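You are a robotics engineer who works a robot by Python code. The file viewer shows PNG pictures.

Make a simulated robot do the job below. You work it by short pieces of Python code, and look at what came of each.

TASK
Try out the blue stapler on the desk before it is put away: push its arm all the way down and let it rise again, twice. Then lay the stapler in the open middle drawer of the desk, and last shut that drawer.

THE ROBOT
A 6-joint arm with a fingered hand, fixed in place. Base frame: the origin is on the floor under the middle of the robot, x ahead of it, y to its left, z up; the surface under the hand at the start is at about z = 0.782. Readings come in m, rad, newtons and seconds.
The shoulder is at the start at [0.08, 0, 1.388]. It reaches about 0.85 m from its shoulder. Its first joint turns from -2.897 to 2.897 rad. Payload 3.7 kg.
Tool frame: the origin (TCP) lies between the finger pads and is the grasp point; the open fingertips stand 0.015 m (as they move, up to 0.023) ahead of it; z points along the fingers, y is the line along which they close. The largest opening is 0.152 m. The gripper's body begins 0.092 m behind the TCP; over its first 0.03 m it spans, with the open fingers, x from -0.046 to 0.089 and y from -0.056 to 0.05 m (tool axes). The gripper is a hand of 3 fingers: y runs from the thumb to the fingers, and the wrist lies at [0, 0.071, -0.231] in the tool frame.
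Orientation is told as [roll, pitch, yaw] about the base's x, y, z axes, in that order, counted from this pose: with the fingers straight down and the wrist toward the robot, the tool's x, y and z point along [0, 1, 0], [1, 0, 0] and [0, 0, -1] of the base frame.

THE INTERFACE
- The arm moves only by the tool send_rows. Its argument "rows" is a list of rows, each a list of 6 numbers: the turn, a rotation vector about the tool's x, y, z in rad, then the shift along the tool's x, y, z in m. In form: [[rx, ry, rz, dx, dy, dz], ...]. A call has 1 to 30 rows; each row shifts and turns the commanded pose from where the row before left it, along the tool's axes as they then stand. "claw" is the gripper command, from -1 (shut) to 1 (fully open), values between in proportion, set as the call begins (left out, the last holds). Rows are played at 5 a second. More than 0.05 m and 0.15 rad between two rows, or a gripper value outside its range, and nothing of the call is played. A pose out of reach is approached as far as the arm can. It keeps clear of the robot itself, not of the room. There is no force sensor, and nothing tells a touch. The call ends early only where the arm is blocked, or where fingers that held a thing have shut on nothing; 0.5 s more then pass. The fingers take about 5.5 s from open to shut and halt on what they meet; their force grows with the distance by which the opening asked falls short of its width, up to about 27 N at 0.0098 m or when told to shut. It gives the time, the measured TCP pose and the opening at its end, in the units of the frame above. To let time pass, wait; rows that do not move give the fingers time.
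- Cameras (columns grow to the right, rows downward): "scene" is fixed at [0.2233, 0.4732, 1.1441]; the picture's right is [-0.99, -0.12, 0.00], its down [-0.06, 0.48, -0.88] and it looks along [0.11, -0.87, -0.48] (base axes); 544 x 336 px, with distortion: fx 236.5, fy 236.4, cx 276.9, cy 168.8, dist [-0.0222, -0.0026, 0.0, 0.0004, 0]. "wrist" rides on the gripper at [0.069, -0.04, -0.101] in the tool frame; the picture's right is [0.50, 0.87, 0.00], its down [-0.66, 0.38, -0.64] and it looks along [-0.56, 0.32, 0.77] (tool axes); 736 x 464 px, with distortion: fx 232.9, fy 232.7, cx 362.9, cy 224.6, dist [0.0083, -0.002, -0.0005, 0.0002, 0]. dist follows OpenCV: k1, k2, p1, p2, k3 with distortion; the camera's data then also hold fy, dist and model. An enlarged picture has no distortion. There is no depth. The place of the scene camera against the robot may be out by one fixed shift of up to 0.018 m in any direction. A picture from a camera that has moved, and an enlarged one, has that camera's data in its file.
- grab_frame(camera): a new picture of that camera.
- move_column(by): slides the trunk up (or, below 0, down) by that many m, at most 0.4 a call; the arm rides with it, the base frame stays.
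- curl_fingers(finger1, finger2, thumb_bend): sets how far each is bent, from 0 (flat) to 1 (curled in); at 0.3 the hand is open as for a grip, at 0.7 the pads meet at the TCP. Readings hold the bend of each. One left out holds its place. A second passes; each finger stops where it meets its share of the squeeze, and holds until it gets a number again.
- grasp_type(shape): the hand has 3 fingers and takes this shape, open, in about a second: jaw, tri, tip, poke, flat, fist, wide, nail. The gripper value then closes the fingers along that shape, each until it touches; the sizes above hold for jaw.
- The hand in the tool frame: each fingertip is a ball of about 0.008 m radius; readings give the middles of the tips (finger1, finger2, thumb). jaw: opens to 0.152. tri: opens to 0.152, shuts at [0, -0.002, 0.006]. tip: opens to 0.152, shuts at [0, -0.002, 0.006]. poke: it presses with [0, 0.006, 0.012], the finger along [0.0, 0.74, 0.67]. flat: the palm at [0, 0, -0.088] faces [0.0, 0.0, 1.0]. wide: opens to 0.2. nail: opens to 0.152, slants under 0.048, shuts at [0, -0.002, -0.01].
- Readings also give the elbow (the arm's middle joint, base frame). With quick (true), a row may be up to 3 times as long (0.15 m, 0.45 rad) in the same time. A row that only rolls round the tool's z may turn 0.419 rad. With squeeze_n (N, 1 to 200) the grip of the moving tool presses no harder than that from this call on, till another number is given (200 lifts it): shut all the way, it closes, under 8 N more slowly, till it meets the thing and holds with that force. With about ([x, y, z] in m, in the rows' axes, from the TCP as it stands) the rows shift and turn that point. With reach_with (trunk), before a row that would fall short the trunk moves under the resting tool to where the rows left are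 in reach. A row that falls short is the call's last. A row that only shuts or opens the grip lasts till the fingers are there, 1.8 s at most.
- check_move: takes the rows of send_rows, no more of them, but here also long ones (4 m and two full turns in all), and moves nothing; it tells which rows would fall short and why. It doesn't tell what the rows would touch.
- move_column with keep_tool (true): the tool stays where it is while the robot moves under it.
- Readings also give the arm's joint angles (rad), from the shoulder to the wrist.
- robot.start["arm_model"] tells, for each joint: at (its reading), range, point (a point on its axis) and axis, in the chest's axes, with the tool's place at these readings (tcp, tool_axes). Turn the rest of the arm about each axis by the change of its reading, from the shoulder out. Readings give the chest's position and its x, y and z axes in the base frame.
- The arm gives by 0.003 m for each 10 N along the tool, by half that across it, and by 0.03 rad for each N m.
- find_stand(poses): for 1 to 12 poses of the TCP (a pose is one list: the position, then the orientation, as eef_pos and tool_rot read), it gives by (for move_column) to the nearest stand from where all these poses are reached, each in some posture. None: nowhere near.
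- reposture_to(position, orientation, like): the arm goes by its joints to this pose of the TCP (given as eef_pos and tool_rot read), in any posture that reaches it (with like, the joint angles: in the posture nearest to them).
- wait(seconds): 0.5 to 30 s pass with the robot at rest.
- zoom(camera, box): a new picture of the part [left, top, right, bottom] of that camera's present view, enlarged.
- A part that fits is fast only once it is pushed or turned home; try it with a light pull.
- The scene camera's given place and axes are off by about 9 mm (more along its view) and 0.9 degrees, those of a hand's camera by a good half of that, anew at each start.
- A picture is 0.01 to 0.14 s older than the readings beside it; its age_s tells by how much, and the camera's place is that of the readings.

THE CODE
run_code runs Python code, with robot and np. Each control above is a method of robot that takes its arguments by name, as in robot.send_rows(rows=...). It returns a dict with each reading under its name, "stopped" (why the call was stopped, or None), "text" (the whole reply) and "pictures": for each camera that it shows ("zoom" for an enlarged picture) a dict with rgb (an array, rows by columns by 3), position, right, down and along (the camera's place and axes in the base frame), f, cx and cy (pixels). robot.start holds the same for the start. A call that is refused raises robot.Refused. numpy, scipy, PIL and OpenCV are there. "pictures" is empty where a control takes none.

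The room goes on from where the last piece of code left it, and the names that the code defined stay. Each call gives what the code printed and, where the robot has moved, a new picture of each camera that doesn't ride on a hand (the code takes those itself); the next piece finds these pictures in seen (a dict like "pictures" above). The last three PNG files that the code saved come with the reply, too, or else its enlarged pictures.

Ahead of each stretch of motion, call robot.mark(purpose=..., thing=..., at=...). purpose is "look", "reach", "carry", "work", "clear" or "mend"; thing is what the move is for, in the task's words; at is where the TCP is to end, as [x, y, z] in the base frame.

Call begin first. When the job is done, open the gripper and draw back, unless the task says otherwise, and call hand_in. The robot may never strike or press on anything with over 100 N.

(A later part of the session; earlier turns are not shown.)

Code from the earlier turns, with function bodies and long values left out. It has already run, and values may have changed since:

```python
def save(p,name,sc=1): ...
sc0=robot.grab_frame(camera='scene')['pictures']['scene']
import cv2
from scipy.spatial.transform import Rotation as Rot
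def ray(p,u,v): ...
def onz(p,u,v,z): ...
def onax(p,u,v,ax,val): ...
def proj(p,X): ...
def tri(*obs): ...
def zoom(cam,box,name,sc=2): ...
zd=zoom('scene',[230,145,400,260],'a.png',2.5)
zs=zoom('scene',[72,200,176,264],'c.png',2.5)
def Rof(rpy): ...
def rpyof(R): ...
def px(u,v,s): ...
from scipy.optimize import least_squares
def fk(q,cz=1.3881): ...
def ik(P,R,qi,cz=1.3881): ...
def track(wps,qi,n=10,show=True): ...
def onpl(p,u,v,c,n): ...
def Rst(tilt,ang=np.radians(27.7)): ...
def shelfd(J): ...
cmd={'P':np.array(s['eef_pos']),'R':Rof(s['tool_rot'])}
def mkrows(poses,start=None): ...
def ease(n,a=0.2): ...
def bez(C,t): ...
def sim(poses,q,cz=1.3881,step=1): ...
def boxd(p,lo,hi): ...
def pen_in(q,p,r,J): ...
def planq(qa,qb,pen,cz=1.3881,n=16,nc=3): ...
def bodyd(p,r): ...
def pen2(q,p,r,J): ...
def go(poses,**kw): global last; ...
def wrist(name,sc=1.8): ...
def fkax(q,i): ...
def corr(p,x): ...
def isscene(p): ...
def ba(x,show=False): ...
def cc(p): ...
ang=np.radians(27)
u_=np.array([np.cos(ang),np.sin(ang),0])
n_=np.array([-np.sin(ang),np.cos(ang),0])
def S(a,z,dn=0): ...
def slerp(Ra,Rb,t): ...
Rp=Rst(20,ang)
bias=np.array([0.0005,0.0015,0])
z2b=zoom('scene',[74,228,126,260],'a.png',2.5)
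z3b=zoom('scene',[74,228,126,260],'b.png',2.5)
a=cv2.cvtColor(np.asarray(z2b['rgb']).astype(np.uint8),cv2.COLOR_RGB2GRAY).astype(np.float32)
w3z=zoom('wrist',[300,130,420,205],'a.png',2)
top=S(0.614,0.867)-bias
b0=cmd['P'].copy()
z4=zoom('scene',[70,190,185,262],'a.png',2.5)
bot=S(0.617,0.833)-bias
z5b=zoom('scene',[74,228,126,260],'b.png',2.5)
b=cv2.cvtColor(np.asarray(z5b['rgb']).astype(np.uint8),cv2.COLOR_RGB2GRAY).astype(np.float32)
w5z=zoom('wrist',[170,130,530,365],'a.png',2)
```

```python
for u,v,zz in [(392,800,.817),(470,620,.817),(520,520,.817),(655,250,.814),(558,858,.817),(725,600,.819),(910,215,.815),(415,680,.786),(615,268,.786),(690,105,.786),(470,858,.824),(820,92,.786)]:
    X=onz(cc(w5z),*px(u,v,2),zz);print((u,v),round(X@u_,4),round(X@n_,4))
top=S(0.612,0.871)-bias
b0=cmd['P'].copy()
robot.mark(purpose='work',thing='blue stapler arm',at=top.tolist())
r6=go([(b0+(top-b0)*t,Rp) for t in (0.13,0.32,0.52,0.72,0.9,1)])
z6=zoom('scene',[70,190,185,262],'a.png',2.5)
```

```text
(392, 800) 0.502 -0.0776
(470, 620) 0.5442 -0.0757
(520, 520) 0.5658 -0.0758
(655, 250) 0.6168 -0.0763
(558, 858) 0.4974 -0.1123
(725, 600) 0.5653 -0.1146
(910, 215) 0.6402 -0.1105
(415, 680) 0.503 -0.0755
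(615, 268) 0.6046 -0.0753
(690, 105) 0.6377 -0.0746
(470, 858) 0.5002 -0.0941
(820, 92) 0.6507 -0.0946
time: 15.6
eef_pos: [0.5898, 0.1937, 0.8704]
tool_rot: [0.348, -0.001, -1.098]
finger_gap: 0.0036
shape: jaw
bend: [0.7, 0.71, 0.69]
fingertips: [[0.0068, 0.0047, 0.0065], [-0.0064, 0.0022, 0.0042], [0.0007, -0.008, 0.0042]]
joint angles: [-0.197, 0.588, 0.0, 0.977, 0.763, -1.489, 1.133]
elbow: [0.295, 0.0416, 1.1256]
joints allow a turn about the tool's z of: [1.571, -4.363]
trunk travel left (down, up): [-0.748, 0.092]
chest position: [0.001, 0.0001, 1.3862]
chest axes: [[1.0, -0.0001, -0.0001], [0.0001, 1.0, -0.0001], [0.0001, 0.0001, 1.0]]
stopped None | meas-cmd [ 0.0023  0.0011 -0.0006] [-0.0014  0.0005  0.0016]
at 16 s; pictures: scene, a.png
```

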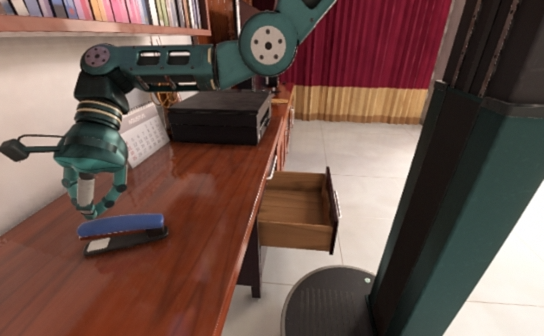

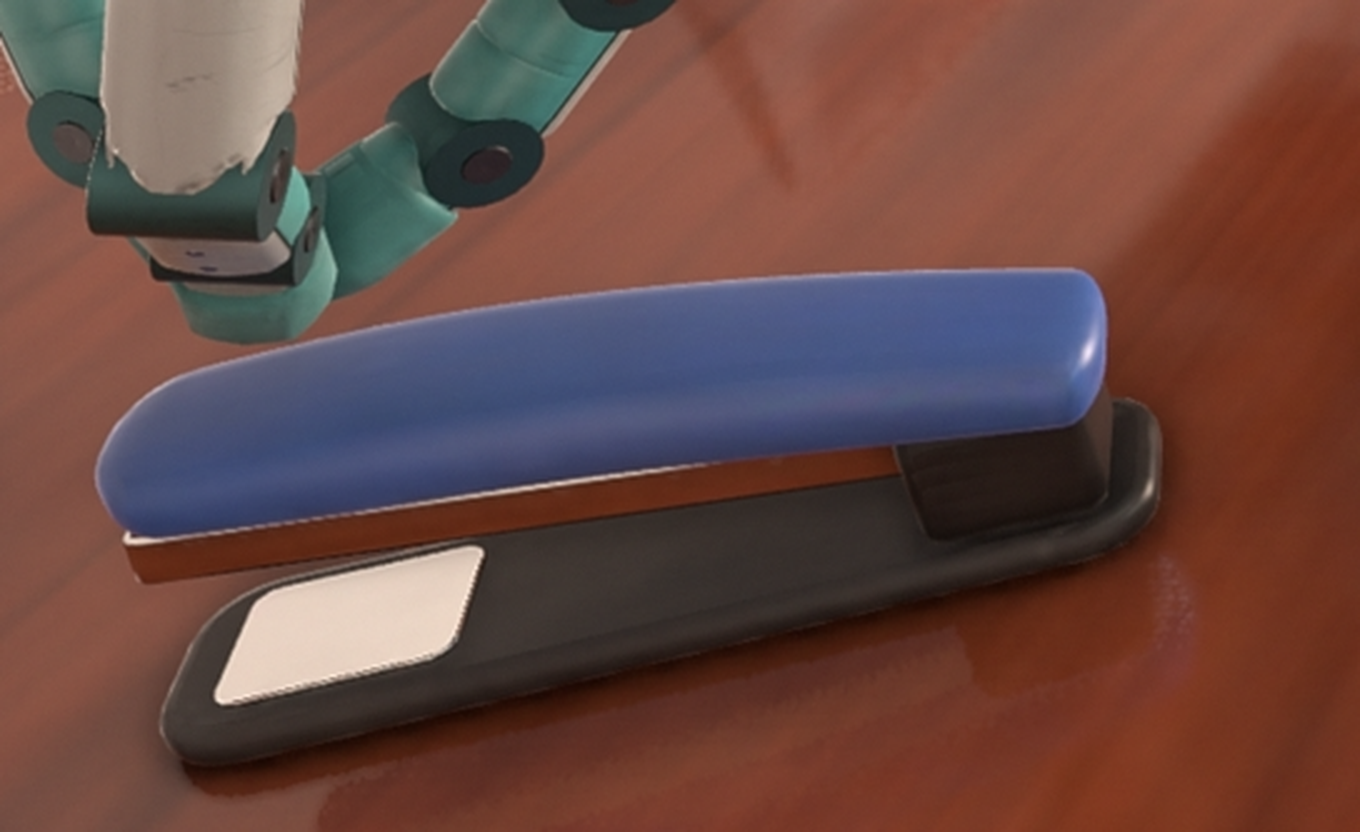

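```python
nc=-0.0945
bias=np.array([0.0012,0.001,0])
Rg=Rst(8,ang)
G=S(0.570,0.836,-0.0092)-bias
H=S(0.570,0.875,-0.0105)-bias
b0=cmd['P'].copy()
poses=[(bez([b0,S(0.60,0.878,-0.004)-bias,S(0.572,0.882,-0.0105)-bias,H],t),Rst(20-6*t,ang)) for t in np.linspace(0,1,15)[1:]]
poses+=[(H+(G-H)*t,Rst(14-6*t,ang)) for t in (0.1,0.25,0.43,0.62,0.79,0.92,1)]
sim(poses,np.array(r6['joint angles']),step=2)
robot.mark(purpose='reach',thing='blue stapler',at=G.tolist())
r7=go(poses,claw=0.25)
z7=zoom('scene',[65,180,200,265],'a.png',2.5)
w7=wrist('b.png')
P7=np.array(r7['eef_pos']);T7=P7+np.array(r7['fingertips'])@Rof(r7['tool_rot']).T
print(np.c_[T7@u_,T7@n_-nc,T7[:,2]])
```

```text
0 [0.585 0.191 0.872] [ 20.   0. -63.] [-0.19  0.58  1.01  0.76 -1.51  1.15] e 0.0 elb [0.29 0.04 1.12] wr [0.549 0.092 1.09 ] shelf 0.064
2 [0.58  0.186 0.875] [ 19.   0. -63.] [-0.19  0.56  1.05  0.76 -1.54  1.17] e 0.0 elb [0.29 0.04 1.12] wr [0.546 0.089 1.093] shelf 0.062
4 [0.574 0.181 0.877] [ 18.   0. -63.] [-0.18  0.55  1.09  0.75 -1.57  1.19] e 0.0 elb [0.28 0.04 1.12] wr [0.543 0.085 1.096] shelf 0.061
6 [0.568 0.175 0.878] [ 17.   0. -63.] [-0.18  0.53  1.12  0.75 -1.6   1.21] e 0.0 elb [0.28 0.04 1.11] wr [0.54  0.082 1.099] shelf 0.061
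8 [0.562 0.171 0.879] [ 16.  -0. -63.] [-0.17  0.52  1.15  0.75 -1.63  1.23] e 0.0 elb [0.28 0.03 1.11] wr [0.537 0.079 1.1  ] shelf 0.062
10 [0.558 0.167 0.878] [ 15.   0. -63.] [-0.17  0.51  1.16  0.74 -1.65  1.24] e 0.0 elb [0.28 0.03 1.11] wr [0.536 0.076 1.101] shelf 0.063
12 [0.555 0.165 0.876] [ 14.   0. -63.] [-0.16  0.51  1.16  0.74 -1.66  1.24] e 0.0 elb [0.28 0.03 1.11] wr [0.536 0.076 1.1  ] shelf 0.063
14 [0.554 0.164 0.871] [ 13.   0. -63.] [-0.17  0.53  1.12  0.73 -1.65  1.24] e 0.0 elb [0.28 0.03 1.11] wr [0.539 0.077 1.095] shelf 0.064
16 [0.554 0.165 0.858] [ 11.   0. -63.] [-0.17  0.56  1.02  0.72 -1.62  1.22] e 0.0 elb [0.29 0.04 1.12] wr [0.546 0.081 1.084] shelf 0.07
18 [0.554 0.165 0.844] [  9.   0. -63.] [-0.18  0.6   0.89  0.71 -1.58  1.19] e 0.0 elb [0.3  0.04 1.13] wr [0.553 0.085 1.072] shelf 0.078
20 [0.554 0.165 0.836] [  8.   0. -63.] [-0.18  0.64  0.8   0.7  -1.55  1.17] e 0.0 elb [0.31 0.04 1.13] wr [0.557 0.088 1.064] shelf 0.084
time: 20.2
eef_pos: [0.5548, 0.1651, 0.8361]
tool_rot: [0.142, -0.002, -1.1]
finger_gap: 0.0966
shape: jaw
bend: [0.45, 0.45, 0.45]
fingertips: [[0.0492, 0.0275, 0.0066], [-0.0487, 0.0271, 0.0063], [0.0001, -0.0556, 0.0066]]
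joint angles: [-0.182, 0.635, 0.0, 0.806, 0.703, -1.552, 1.173]
elbow: [0.3069, 0.0399, 1.1343]
joints allow a turn about the tool's z of: [1.571, -0.524]
trunk travel left (down, up): [-0.748, 0.092]
chest position: [0.0011, 0.0001, 1.3862]
chest axes: [[1.0, 0.0, -0.0001], [0.0, 1.0, -0.0001], [0.0001, 0.0001, 1.0]]
stopped None | meas-cmd [ 0.001  -0.0003  0.0001] [-0.0007 -0.003  -0.0004]
[[ 0.6189 -0.0378  0.8366]
 [ 0.522  -0.0374  0.823 ]
 [ 0.5703  0.0453  0.8295]]
at 20 s; pictures: scene, a.png, b.png
```

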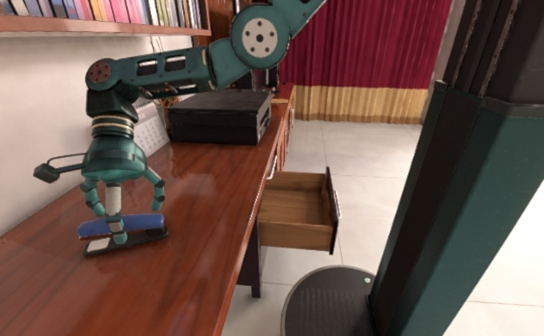

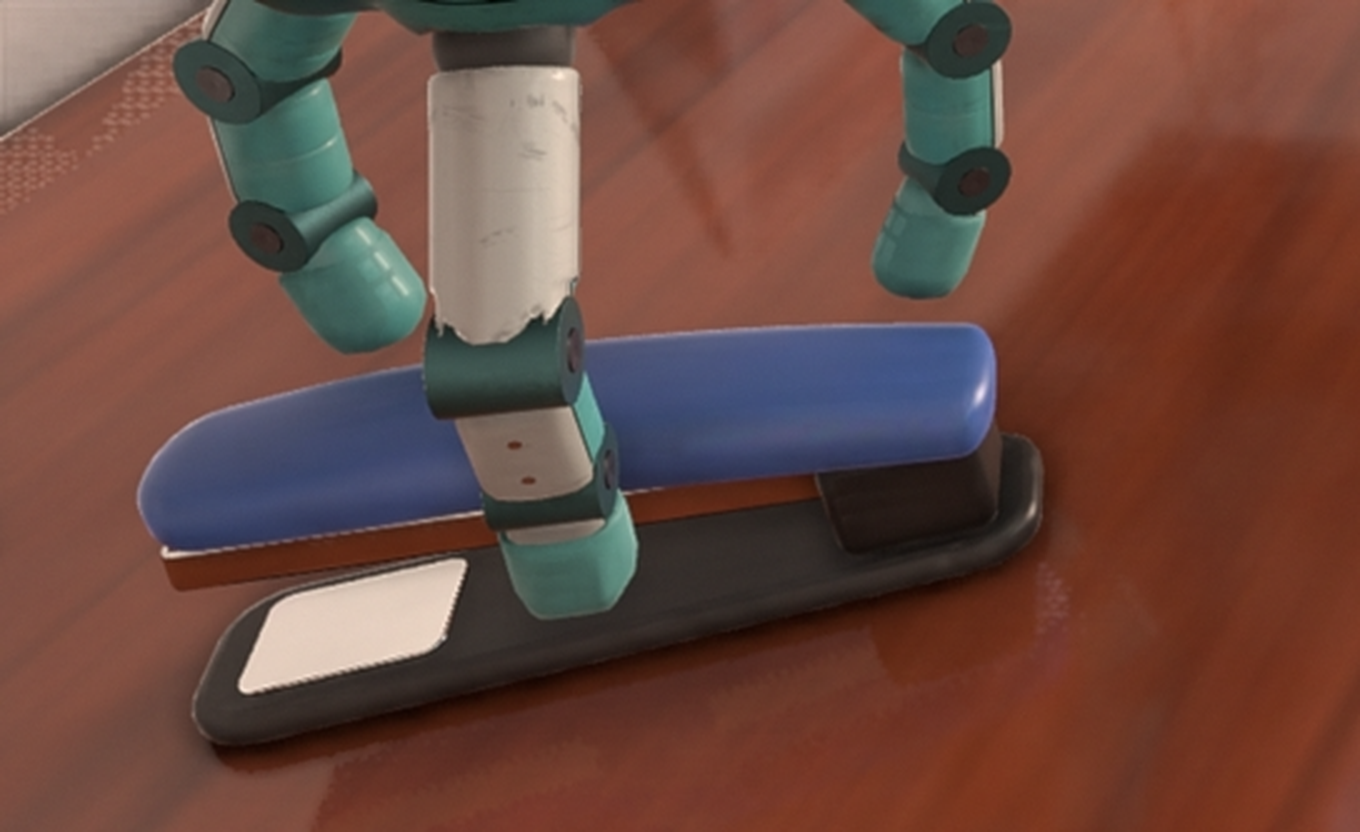

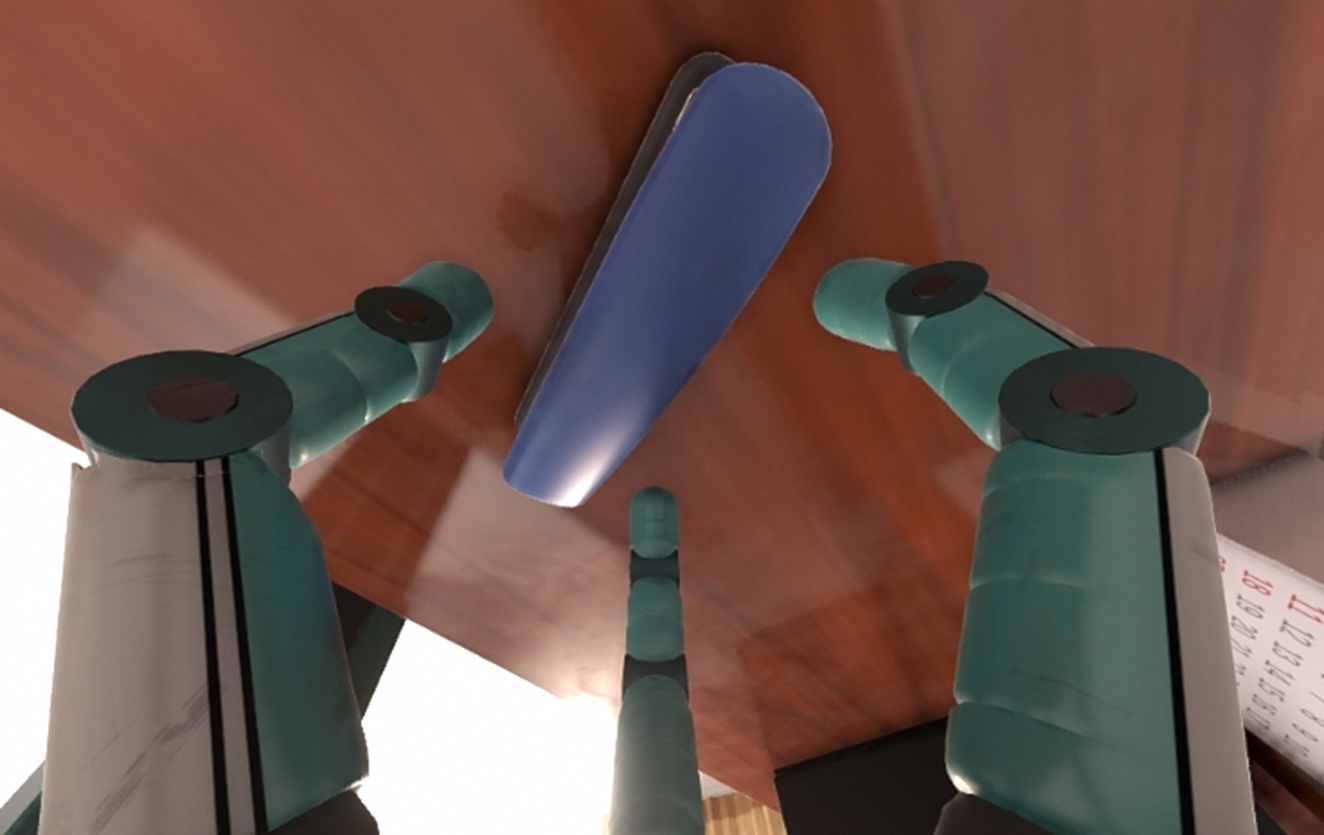

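```python
b0=cmd['P'].copy();G=b0+np.array([0,0,-0.008])+0.0015*n_+0.001*u_
robot.mark(purpose='reach',thing='blue stapler',at=G.tolist())
r8=go([(b0+(G-b0)*t,Rg) for t in (0.3,0.6,0.85,1,1)],claw=-1,squeeze_n=16)
z8=zoom('scene',[65,180,200,265],'a.png',2.5)
w8=wrist('b.png')
P8=np.array(r8['eef_pos']);T8=P8+np.array(r8['fingertips'])@Rof(r8['tool_rot']).T
print(np.c_[T8@u_,T8@n_-nc,T8[:,2]])
```

```text
time: 21.6
eef_pos: [0.5565, 0.1677, 0.8278]
tool_rot: [0.142, -0.002, -1.1]
finger_gap: 0.0605
shape: jaw
bend: [0.53, 0.54, 0.54]
fingertips: [[0.0356, 0.0204, 0.0058], [-0.0335, 0.02, 0.0068], [-0.0002, -0.0378, 0.0057]]
joint angles: [-0.187, 0.658, 0.0, 0.73, 0.705, -1.506, 1.141]
elbow: [0.3116, 0.0445, 1.138]
joints allow a turn about the tool's z of: [1.571, -0.349]
trunk travel left (down, up): [-0.748, 0.092]
chest position: [0.0009, -0.0, 1.3862]
chest axes: [[1.0, 0.0, 0.0], [0.0, 1.0, 0.0], [0.0, 0.0, 1.0]]
stopped None | meas-cmd [ 0.0025  0.0005 -0.0002] [-0.0007 -0.003  -0.0004]
[[ 0.608  -0.0291  0.8271]
 [ 0.5398 -0.0287  0.8164]
 [ 0.5726  0.0291  0.8221]]
at 22 s; pictures: scene, a.png, b.png
```

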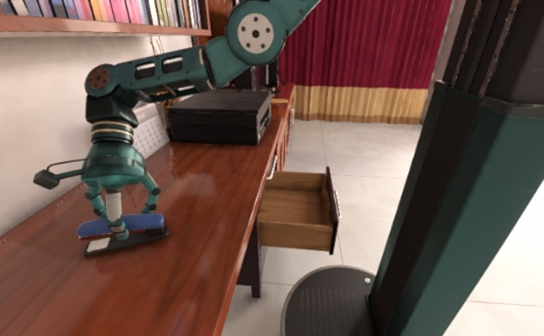

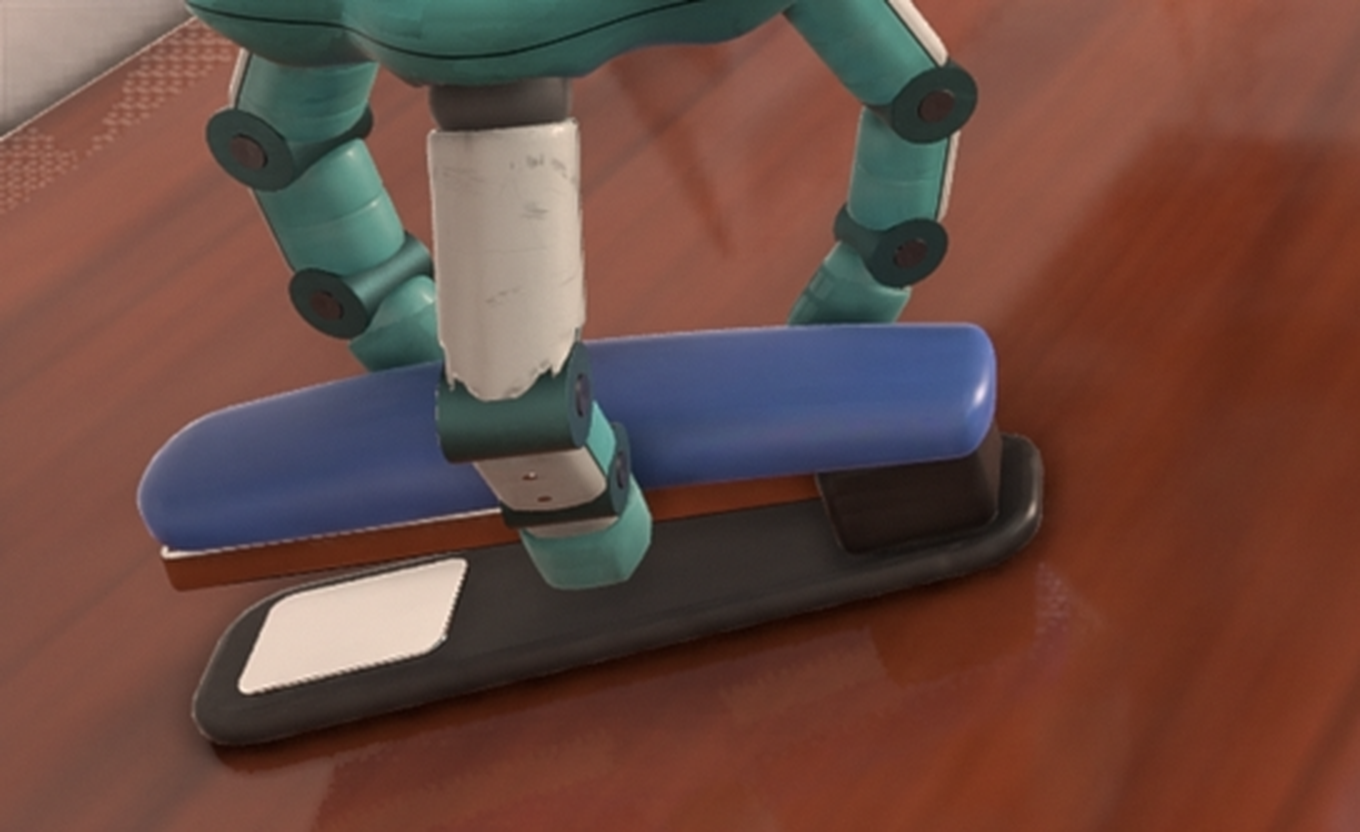

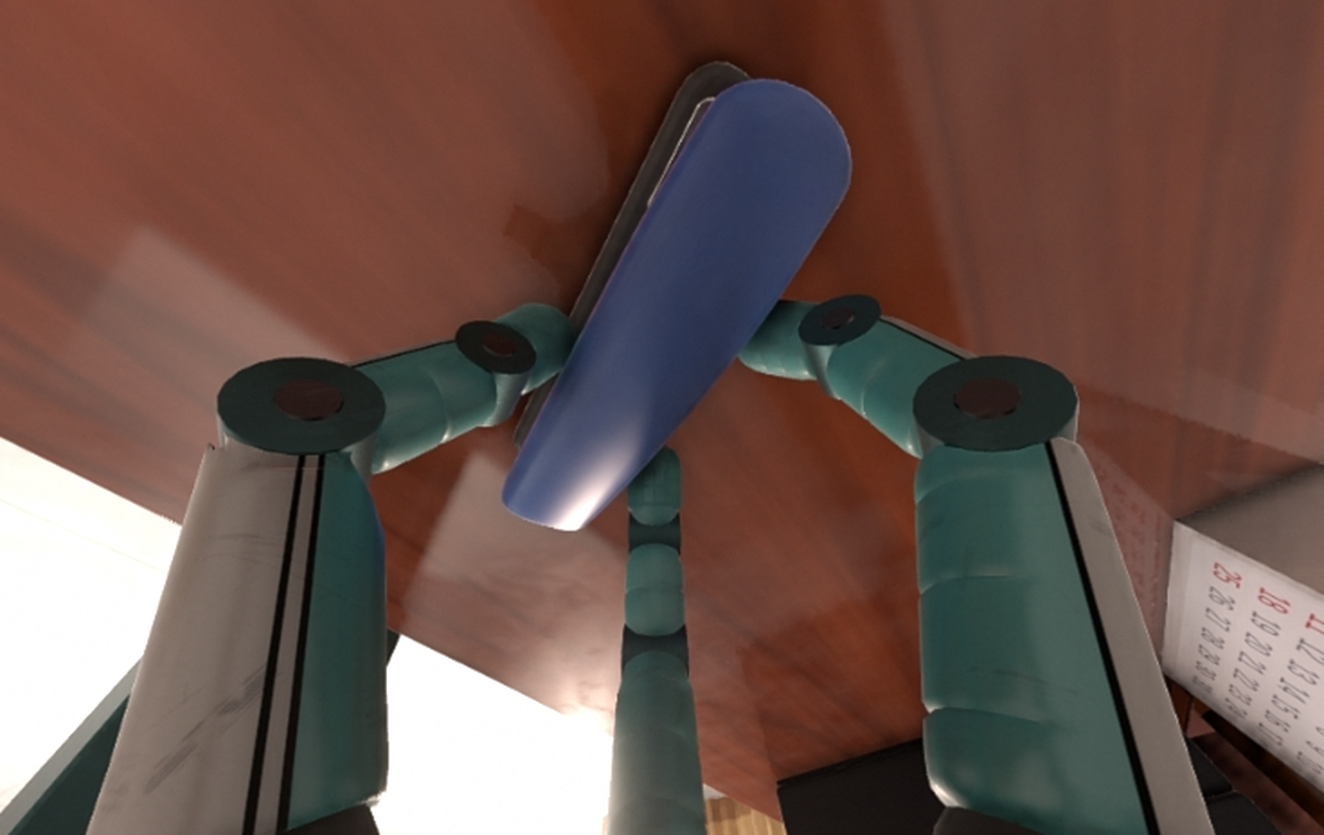

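```python
Z=cc(zd)
for nm,(u,v,zz) in dict(front_near_out=(846,549,.527),front_near_in=(818,549,.527),side_near_front=(800,582,.485),side_near_back=(268,541,.485),side_far_back=(382,184,.485),floor_far_back=(325,318,.362)).items():
    print(nm,onz(Z,*px(u,v,2.5),zz))
yn=onz(Z,*px(846,549,2.5),.527)[1]
for nm,(u,v) in dict(front_bot=(806,792),side_bot=(780,766),side_bot_back=(280,724),upper_front_bot=(270,495)).items(): print(nm,onax(Z,*px(u,v,2.5),1,yn))
ym=(yn-0.677)/2
for h in (0.08,0.09,0.1): print(h,onax(Z,*px(858,520,2.5),1,ym+h),onax(Z,*px(826,330,2.5),1,ym-h),onax(Z,*px(355,238,2.5),1,ym+h),onax(Z,*px(396,80,2.5),1,ym-h))
for u,v in [(535,838),(600,640),(660,450),(643,362),(430,352)]: print(onz(cc(sc0),*px(u,v,2.5),0.781))
q8=np.array(r8['joint angles'])
D=np.array([0.215,-0.47,0.85])
def Ry(a): return Rst(8,np.radians(a))
poses=[(bez([G,G+[0,0,0.07],[0.42,-0.02,0.88],[0.30,-0.25,0.86],D],t),Ry(27-117*bez([[0],[0],[0.3],[0.75],[1]],t)[0])) for t in ease(28)]
sim(poses,q8);
```

```text
front_near_out [ 0.0713 -0.2325  0.527 ]
front_near_in [ 0.086  -0.2309  0.527 ]
side_near_front [ 0.0886 -0.2517  0.485 ]
side_near_back [ 0.3857 -0.2521  0.485 ]
side_far_back [ 0.3714 -0.6727  0.485 ]
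floor_far_back [ 0.4175 -0.6636  0.362 ]
front_bot [ 0.071  -0.2325  0.3441]
side_bot [ 0.088  -0.2325  0.3633]
side_bot_back [ 0.3794 -0.2325  0.3623]
upper_front_bot [ 0.3793 -0.2325  0.5348]
0.08 [ 0.0351 -0.3748  0.4302] [ 0.042  -0.5348  0.4653] [ 0.351  -0.3748  0.6146] [ 0.3448 -0.5348  0.6423]
0.09 [ 0.0374 -0.3648  0.4384] [ 0.0402 -0.5448  0.4588] [ 0.3496 -0.3648  0.6206] [ 0.3459 -0.5448  0.6374]
0.1 [ 0.0397 -0.3548  0.4466] [ 0.0383 -0.5548  0.4522] [ 0.3482 -0.3548  0.6267] [ 0.3471 -0.5548  0.6326]
[0.3328 0.3194 0.781 ]
[0.3305 0.1831 0.781 ]
[ 0.3288 -0.0884  0.781 ]
[ 0.3947 -0.3388  0.781 ]
[ 0.7372 -0.341   0.781 ]
0 [0.554 0.167 0.83 ] [  8.   0. -63.] [-0.18  0.65  0.76  0.7  -1.52  1.15] e 0.0 elb [0.31 0.04 1.14] wr [0.557 0.09  1.059] shelf 0.089
1 [0.554 0.167 0.834] [  8.   0. -63.] [-0.18  0.64  0.79  0.7  -1.54  1.17] e 0.0 elb [0.31 0.04 1.13] wr [0.557 0.089 1.063] shelf 0.085
2 [0.552 0.165 0.84 ] [  8.   0. -63.] [-0.18  0.62  0.85  0.7  -1.57  1.2 ] e 0.0 elb [0.3  0.04 1.13] wr [0.555 0.087 1.068] shelf 0.081
3 [0.549 0.161 0.847] [  8.   0. -64.] [-0.17  0.59  0.93  0.71 -1.6   1.24] e 0.0 elb [0.3  0.04 1.12] wr [0.551 0.083 1.075] shelf 0.076
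4 [0.544 0.153 0.854] [  8.   0. -66.] [-0.16  0.55  1.03  0.71 -1.64  1.29] e 0.0 elb [0.29 0.03 1.12] wr [0.544 0.075 1.082] shelf 0.072
5 [0.536 0.141 0.861] [  8.   0. -68.] [-0.14  0.5   1.15  0.71 -1.68  1.34] e 0.0 elb [0.27 0.03 1.1 ] wr [0.533 0.063 1.089] shelf 0.073
6 [0.526 0.126 0.866] [  8.   0. -71.] [-0.11  0.44  1.26  0.72 -1.71  1.4 ] e 0.0 elb [0.26 0.02 1.09] wr [0.519 0.049 1.094] shelf 0.08
7 [0.514 0.108 0.87 ] [  8.   0. -74.] [-0.07  0.38  1.37  0.72 -1.73  1.45] e 0.0 elb [0.24 0.01 1.08] wr [0.502 0.032 1.098] shelf 0.091
8 [0.501 0.088 0.872] [  8.   0. -79.] [-0.03  0.32  1.48  0.72 -1.75  1.5 ] e 0.0 elb [0.22 0.   1.08] wr [0.484 0.012 1.101] shelf 0.106
9 [0.486 0.065 0.874] [  8.   0. -83.] [ 0.02  0.26  1.58  0.73 -1.76  1.55] e 0.0 elb [ 0.2  -0.    1.07] wr [ 0.463 -0.009  1.103] shelf 0.124
10 [0.471 0.04  0.875] [  8.   0. -88.] [ 0.09  0.2   1.67  0.73 -1.77  1.58] e 0.0 elb [ 0.18 -0.01  1.06] wr [ 0.441 -0.032  1.104] shelf 0.145
11 [0.454 0.012 0.876] [  8.   0. -94.] [ 0.17  0.14  1.75  0.73 -1.77  1.61] e 0.0 elb [ 0.16 -0.01  1.06] wr [ 0.418 -0.056  1.104] shelf 0.167
12 [ 0.437 -0.017  0.875] [  8.   0. -99.] [ 0.25  0.09  1.81  0.73 -1.77  1.63] e 0.0 elb [ 0.14 -0.02  1.05] wr [ 0.394 -0.081  1.104] shelf 0.191
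13 [ 0.419 -0.047  0.874] [   8.    0. -105.] [ 0.35  0.04  1.87  0.73 -1.78  1.64] e 0.0 elb [ 0.13 -0.02  1.05] wr [ 0.369 -0.107  1.103] shelf 0.213
14 [ 0.401 -0.079  0.873] [   8.    0. -112.] [ 0.47  0.01  1.9   0.73 -1.78  1.64] e 0.0 elb [ 0.11 -0.02  1.05] wr [ 0.345 -0.133  1.101] shelf 0.233
15 [ 0.382 -0.112  0.871] [   8.    0. -118.] [ 0.59 -0.01  1.92  0.73 -1.78  1.63] e 0.0 elb [ 0.11 -0.02  1.05] wr [ 0.321 -0.159  1.1  ] shelf 0.252
16 [ 0.364 -0.147  0.869] [   8.    0. -125.] [ 0.71 -0.02  1.92  0.73 -1.78  1.62] e 0.0 elb [ 0.1  -0.02  1.05] wr [ 0.297 -0.186  1.098] shelf 0.27
17 [ 0.345 -0.182  0.867] [   8.    0. -132.] [ 0.83 -0.02  1.91  0.73 -1.77  1.61] e 0.0 elb [ 0.1  -0.02  1.05] wr [ 0.274 -0.213  1.095] shelf 0.289
18 [ 0.327 -0.218  0.865] [   8.    0. -139.] [ 0.95  0.    1.87  0.72 -1.76  1.61] e 0.0 elb [ 0.1  -0.03  1.05] wr [ 0.253 -0.241  1.093] shelf 0.307
19 [ 0.309 -0.255  0.862] [   8.    0. -145.] [ 1.05  0.04  1.82  0.72 -1.74  1.61] e 0.0 elb [ 0.1  -0.04  1.05] wr [ 0.233 -0.269  1.091] shelf 0.325
20 [ 0.291 -0.292  0.86 ] [   8.    0. -152.] [ 1.15  0.09  1.76  0.71 -1.72  1.61] e 0.0 elb [ 0.11 -0.06  1.05] wr [ 0.214 -0.297  1.088] shelf 0.341
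21 [ 0.274 -0.329  0.858] [   8.    0. -158.] [ 1.23  0.14  1.68  0.71 -1.68  1.62] e 0.0 elb [ 0.11 -0.08  1.06] wr [ 0.196 -0.325  1.086] shelf 0.357
22 [ 0.257 -0.367  0.855] [   8.    0. -165.] [ 1.29  0.21  1.58  0.7  -1.62  1.63] e 0.0 elb [ 0.11 -0.1   1.06] wr [ 0.181 -0.355  1.084] shelf 0.372
23 [ 0.243 -0.401  0.853] [   8.    0. -170.] [ 1.35  0.28  1.47  0.69 -1.57  1.64] e 0.0 elb [ 0.11 -0.12  1.07] wr [ 0.168 -0.382  1.082] shelf 0.385
24 [ 0.231 -0.429  0.852] [   8.    0. -174.] [ 1.38  0.34  1.37  0.68 -1.52  1.64] e 0.0 elb [ 0.11 -0.14  1.08] wr [ 0.158 -0.404  1.08 ] shelf 0.395
25 [ 0.223 -0.449  0.851] [   8.    0. -177.] [ 1.4   0.39  1.29  0.68 -1.47  1.64] e 0.0 elb [ 0.11 -0.16  1.09] wr [ 0.151 -0.421  1.079] shelf 0.402
26 [ 0.218 -0.463  0.85 ] [   8.    0. -179.] [ 1.42  0.43  1.22  0.68 -1.44  1.64] e 0.0 elb [ 0.11 -0.17  1.09] wr [ 0.147 -0.432  1.079] shelf 0.406
27 [ 0.215 -0.47   0.85 ] [  8.   0. 180.] [ 1.43  0.45  1.19  0.68 -1.42  1.64] e 0.0 elb [ 0.11 -0.18  1.1 ] wr [ 0.144 -0.438  1.078] shelf 0.409
at 22 s; pictures: none, as the robot has not moved
```

```python
D=np.array([0.215,-0.45,0.85])
robot.mark(purpose='carry',thing='blue stapler',at=[0.215,-0.45,0.412])
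L=G+np.array([-0.008,-0.008,0.028])
r9=go([(G,Rg)]+[(bez([G,G+[0,0,0.018],L],t),Rg) for t in (0.12,0.38,0.7,1)],claw=-1)
z9=zoom('scene',[65,170,200,255],'a.png',2.5)
w9=wrist('b.png')
```

```text
time: 23.4
eef_pos: [0.5463, 0.159, 0.8554]
tool_rot: [0.143, -0.003, -1.098]
finger_gap: 0.0429
shape: jaw
bend: [0.66, 0.65, 0.56]
fingertips: [[0.0153, 0.0087, 0.0044], [-0.0169, 0.0104, 0.0036], [-0.0001, -0.0361, 0.006]]
joint angles: [-0.171, 0.574, 0.0, 0.991, 0.703, -1.651, 1.246]
elbow: [0.2951, 0.0365, 1.1235]
joints allow a turn about the tool's z of: [1.571, -1.745]
trunk travel left (down, up): [-0.748, 0.092]
chest position: [0.0012, 0.0001, 1.3862]
chest axes: [[1.0, 0.0, -0.0002], [0.0, 1.0, -0.0001], [0.0002, 0.0001, 1.0]]
stopped None | meas-cmd [ 0.0003 -0.0002 -0.0006] [-0.0011 -0.0044  0.0016]
at 23 s; pictures: scene, a.png, b.png
```

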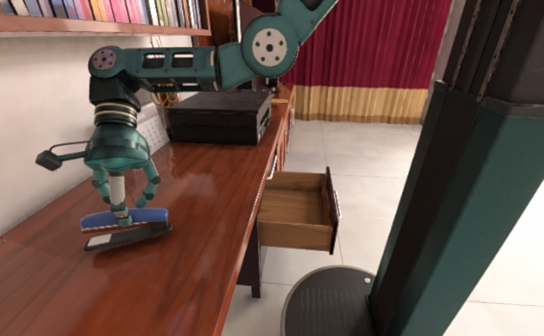

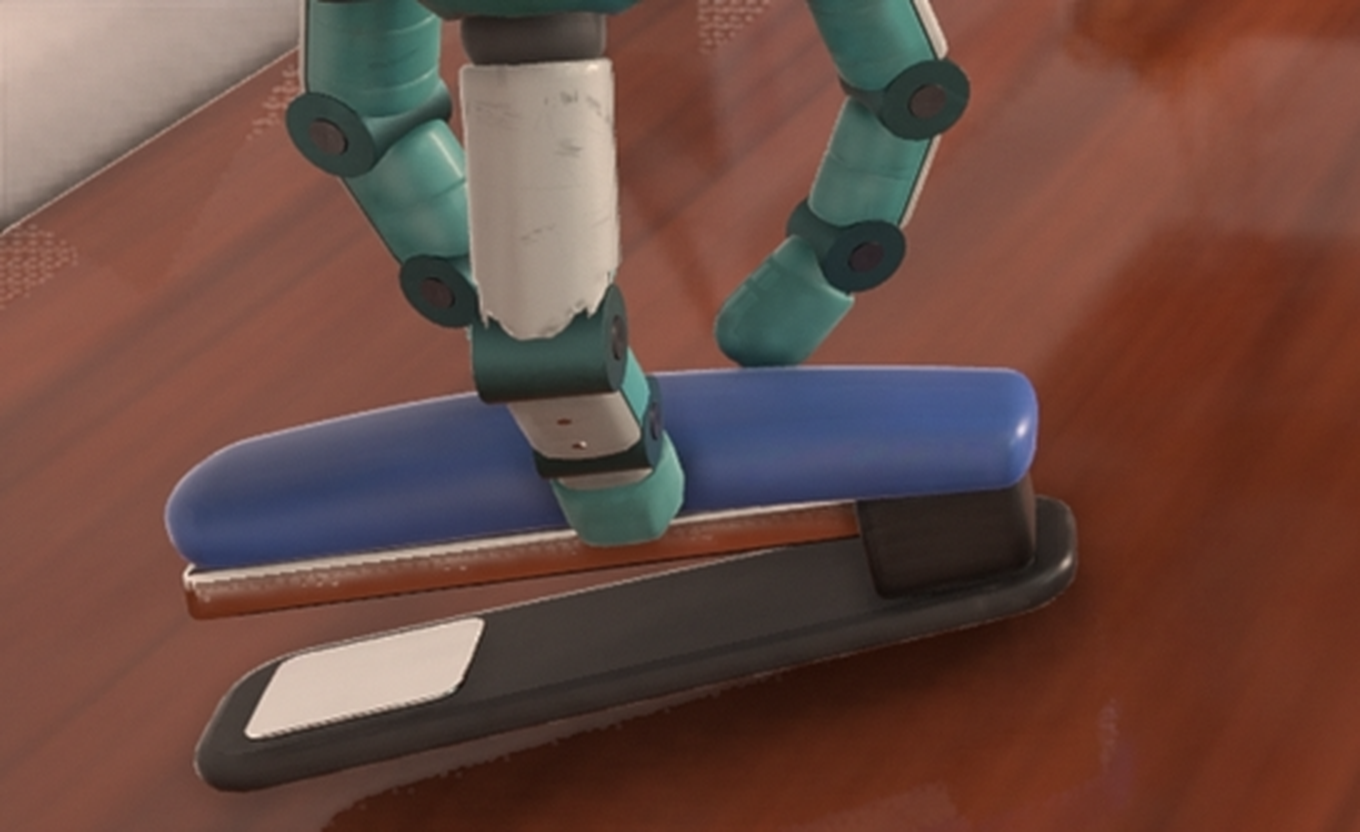

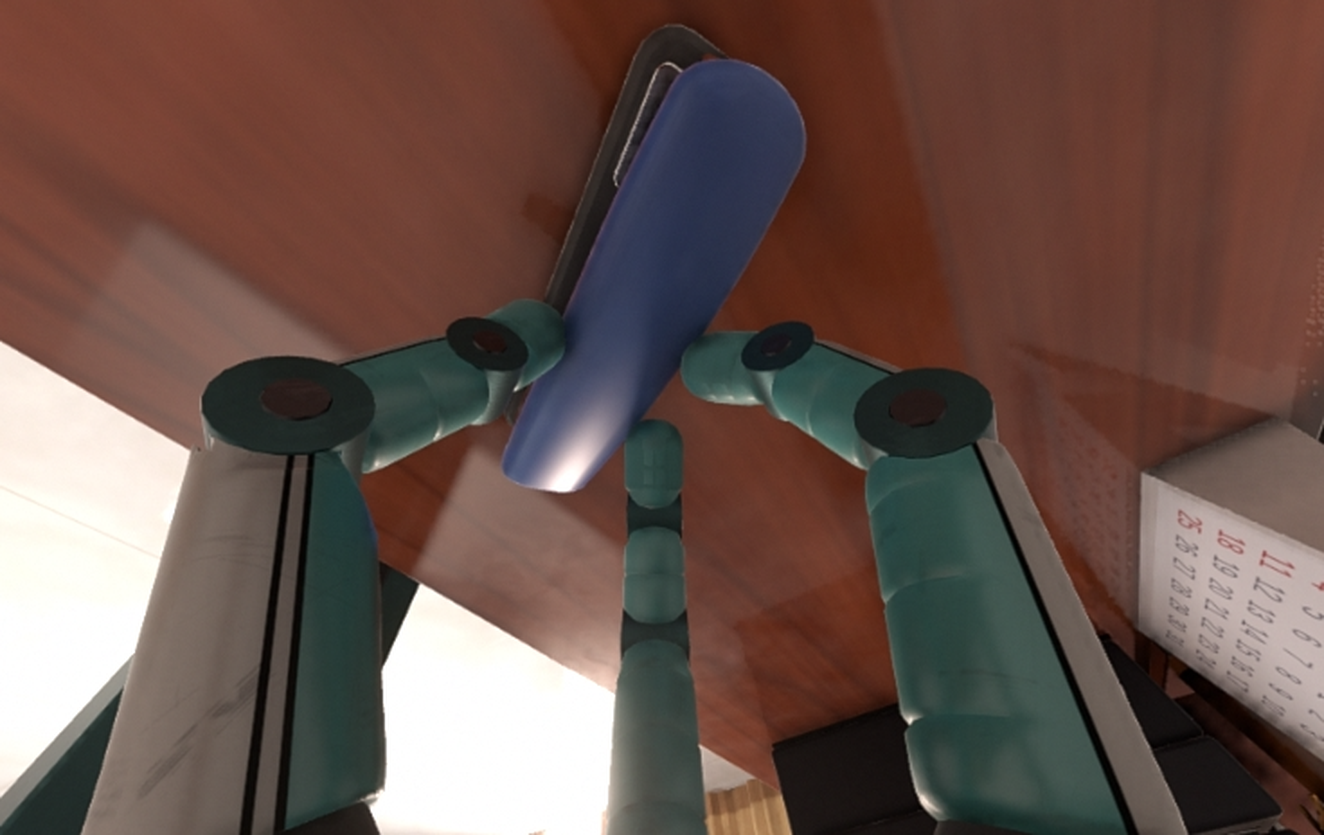

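```python
g=robot.grab_frame(camera='wrist');print(g['text'])
z9b=zoom('scene',[75,190,185,258],'a.png',2.5)
w9z=zoom('wrist',[160,0,600,290],'b.png',2)
for nm,o in dict(anvil9=((w9,664,65,1.8),(z9,247,736,2.5)),anvil8=((w8,703,101,1.8),(z8,241,690,2.5))).items():
    X,e=tri(*[(cc(p),*px(u,v,k)) for p,u,v,k in o]);print(nm,X@u_,X@n_,X[2],e)
P9=np.array(r9['eef_pos']);T9=P9+np.array(r9['fingertips'])@Rof(r9['tool_rot']).T
print(np.c_[T9@u_,T9@n_,T9[:,2]])
```

```text
taken
anvil9 0.6311054686754267 -0.07137679004632556 0.8137507525092055 [0.0015, 0.0015]
anvil8 0.6414549973596533 -0.08118517439126716 0.7939528570389696 [0.0016, 0.0016]
[[ 0.5747 -0.115   0.8533]
 [ 0.5427 -0.1168  0.8495]
 [ 0.5596 -0.0703  0.8493]]
at 23 s; pictures: a.png, b.png
```

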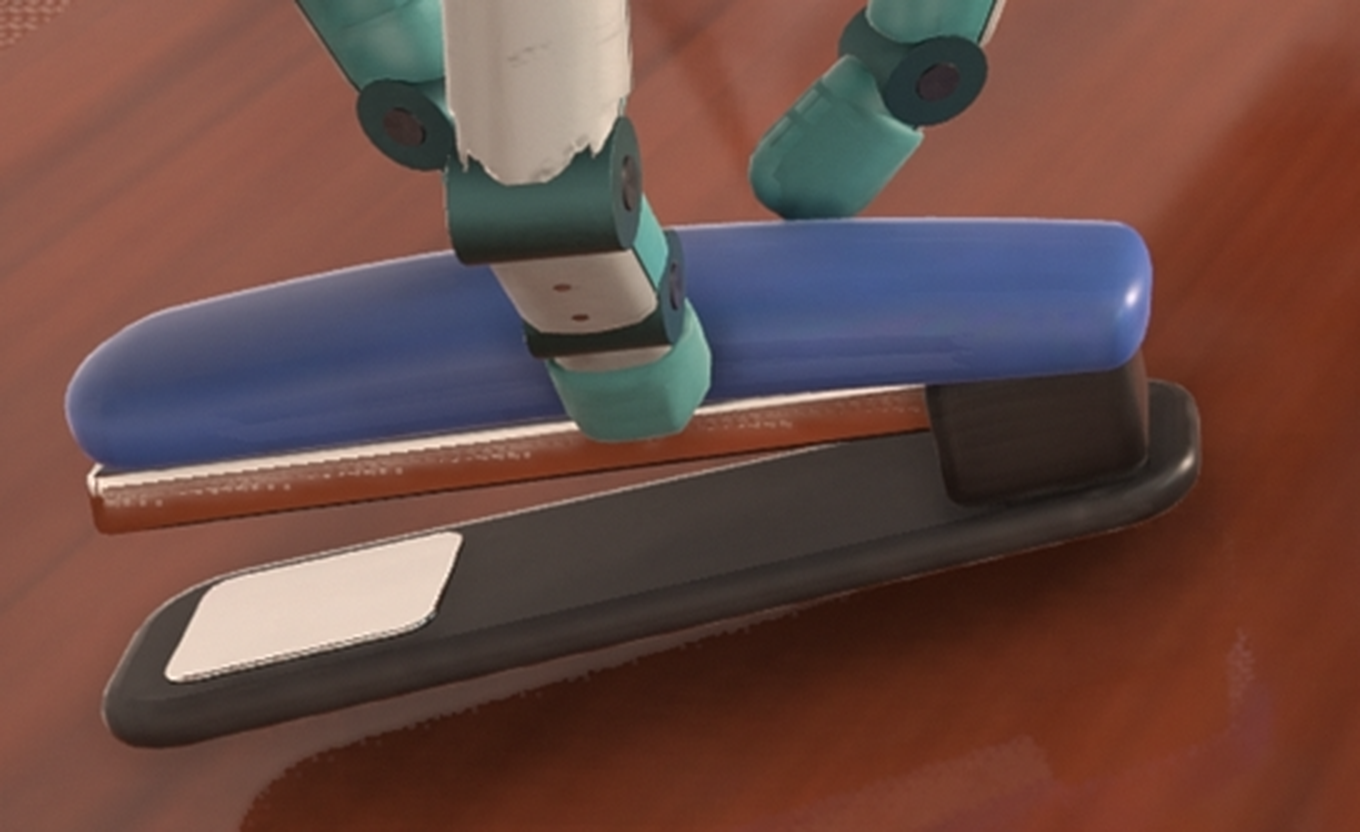

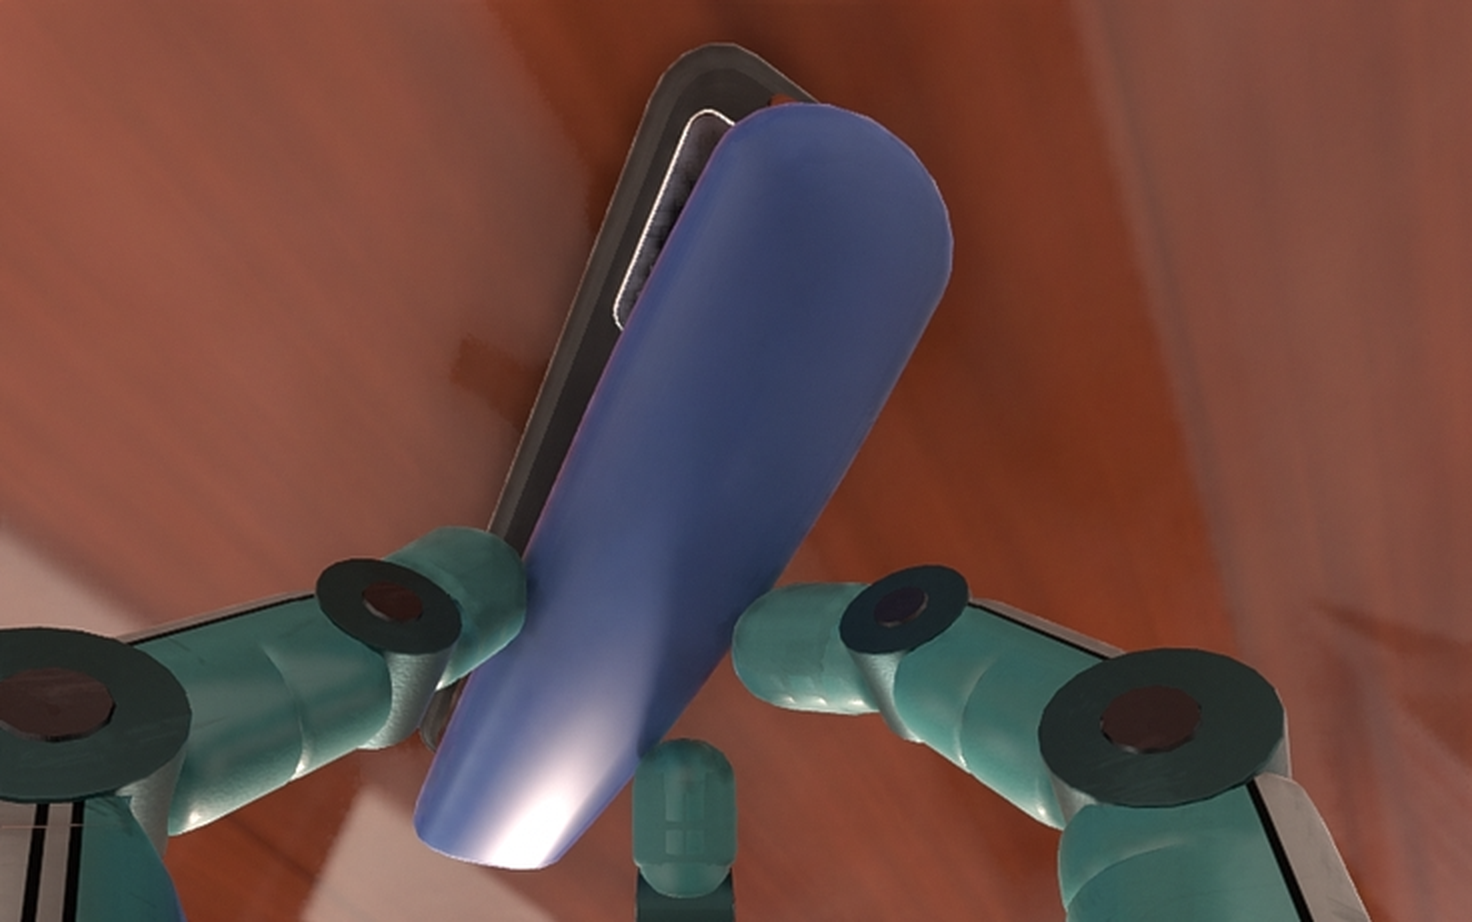

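```python
import time
Z6=cc(z6)
M=dict(a1=onz(Z6,*px(217,701,2.5),.794),a2=onz(Z6,*px(450,650,2.5),.794),a3=onz(Z6,*px(481,549,2.5),.794),a4=onz(Z6,*px(260,596,2.5),.794),
 mag=onpl(Z6,*px(141,582,2.5),-0.0846*n_,n_),b1=onz(Z6,*px(930,538,2.5),.7925),b2=onz(Z6,*px(1103,503,2.5),.7925),b3=onpl(Z6,*px(893,447,2.5),-0.082*n_,n_))
for k,X in M.items(): print(k,X@u_,X@n_,X[2])
obs=[('a1',z9b,168,679,2.5),('a2',z9b,430,622,2.5),('a3',z9b,459,535,2.5),('a4',z9b,215,582,2.5),('mag',z9b,98,533,2.5),('b1',z9b,952,502,2.5),('b2',z9b,1143,462,2.5),('b3',z9b,925,386,2.5),
 ('a1',w9z,700,112,2),('a2',w9z,615,318,2),('mag',w9z,775,95,2)]
def fitpose(obs,x0):
    c0=S(0.574,0.82)
    def f(x):
        Rm=Rot.from_rotvec(x[3:]).as_matrix();res=[]
        for k,p,u,v,sc in obs:
            o,r=ray(cc(p),*px(u,v,sc));d=Rm@(M[k]-c0)+c0+x[:3]-o;res+=list(d-r*(d@r))
        return np.array(res)
    so=least_squares(f,x0);Rm=Rot.from_rotvec(so.x[3:]).as_matrix()
    return Rm,c0+so.x[:3]-Rm@c0,np.abs(so.fun).max()
Rm,tm,e=fitpose(obs,np.zeros(6));rv=Rot.from_matrix(Rm).as_rotvec();print(e,np.degrees([rv@u_,rv@n_,rv[2]]))
Tm=(T9-tm)@Rm;print(np.c_[Tm@u_,Tm@n_-nc,Tm[:,2]])
for al in (0.5,0.65):
    for dn in (-0.019,0.019): print(al,dn,Rm@S(al,0.781,dn)+tm)
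time.sleep(0.7)
w9y=robot.zoom(camera='wrist',box=[160,0,600,290])['pictures']['zoom']
def gray(p): return cv2.cvtColor(np.asarray(p['rgb']).astype(np.uint8),cv2.COLOR_RGB2GRAY).astype(np.float32)
for nm,sl in dict(nose=(slice(10,170),slice(290,490)),f1=(slice(270,380),slice(360,500)),th=(slice(255,380),slice(150,270))).items():
    W=np.eye(2,3,dtype=np.float32);cv2.findTransformECC(gray(w9z)[sl],gray(w9y)[sl],W,cv2.MOTION_TRANSLATION);print(nm,W[:,2]/w9z['f']*130,'mm')
```

```text
a1 0.639959251088884 -0.08165491288865982 0.794
a2 0.6076561782798269 -0.08078954110513031 0.794
a3 0.6081477207801622 -0.10484156554367217 0.794
a4 0.6402562480009536 -0.10554368783245044 0.794
mag 0.6427431196181695 -0.08460000000000001 0.8183657349949585
b1 0.5370582916788071 -0.08245578448438796 0.7925
b2 0.5094432556879744 -0.08099412433380422 0.7925
b3 0.537597066088516 -0.08200000000000006 0.8139926273991236
0.0023052133091579115 [ 7.9848 -1.675   3.1143]
[[ 0.5834 -0.0212  0.841 ]
 [ 0.5513 -0.0217  0.8383]
 [ 0.5706  0.0234  0.8312]]
0.5 -0.019 [0.4885 0.1268 0.7914]
0.5 0.019 [0.4696 0.1593 0.7967]
0.65 -0.019 [0.6184 0.2017 0.7964]
0.65 0.019 [0.5994 0.2342 0.8016]
nose [-0.0009  0.0037] mm
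f1 [-0.0024 -0.0008] mm
th [ 0.0037 -0.0025] mm
at 23 s; pictures: 058_zoom.png
```

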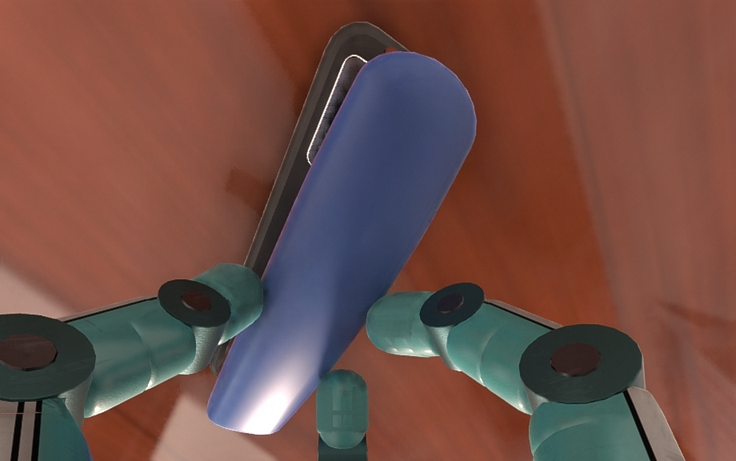

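```python
b0=cmd['P'].copy();E=b0+[0,0,-0.013]
robot.mark(purpose='mend',thing='blue stapler',at=E.tolist())
r10=go([(b0+(E-b0)*t,Rg) for t in (0.35,0.75,1)])
r11=go([(E,Rg)],claw=0.12)
z11=zoom('scene',[70,190,185,262],'a.png',2.5)
w11=zoom('wrist',[160,0,600,290],'b.png',2)
```

```text
time: 24.5
eef_pos: [0.5479, 0.1595, 0.8442]
tool_rot: [0.14, -0.003, -1.099]
finger_gap: 0.0425
shape: jaw
bend: [0.66, 0.65, 0.56]
fingertips: [[0.0153, 0.0087, 0.0044], [-0.0169, 0.0104, 0.0036], [-0.0001, -0.0361, 0.006]]
joint angles: [-0.173, 0.593, 0.0, 0.911, 0.7, -1.606, 1.208]
elbow: [0.2981, 0.0383, 1.1247]
joints allow a turn about the tool's z of: [1.571, -0.873]
trunk travel left (down, up): [-0.748, 0.092]
chest position: [0.0009, 0.0002, 1.3862]
chest axes: [[1.0, 0.0, 0.0], [0.0, 1.0, -0.0001], [0.0, 0.0001, 1.0]]
stopped None | meas-cmd [0.0019 0.0003 0.0012] [-0.0025 -0.0017  0.0006]
time: 26.2
eef_pos: [0.5476, 0.1596, 0.8432]
tool_rot: [0.142, -0.001, -1.099]
finger_gap: 0.0862
shape: jaw
bend: [0.48, 0.47, 0.47]
fingertips: [[0.0437, 0.0249, 0.0065], [-0.0453, 0.0268, 0.0071], [0.0012, -0.0522, 0.0053]]
joint angles: [-0.173, 0.59, 0.0, 0.913, 0.702, -1.604, 1.206]
elbow: [0.2972, 0.0343, 1.1214]
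joints allow a turn about the tool's z of: [1.571, -0.873]
trunk travel left (down, up): [-0.748, 0.092]
chest position: [0.001, -0.0, 1.3862]
chest axes: [[1.0, -0.0001, -0.0001], [0.0001, 1.0, 0.0], [0.0001, 0.0, 1.0]]
stopped None | meas-cmd [0.0016 0.0004 0.0002] [ 0.0002 -0.0026  0.0006]
at 26 s; pictures: scene, a.png, b.png
```

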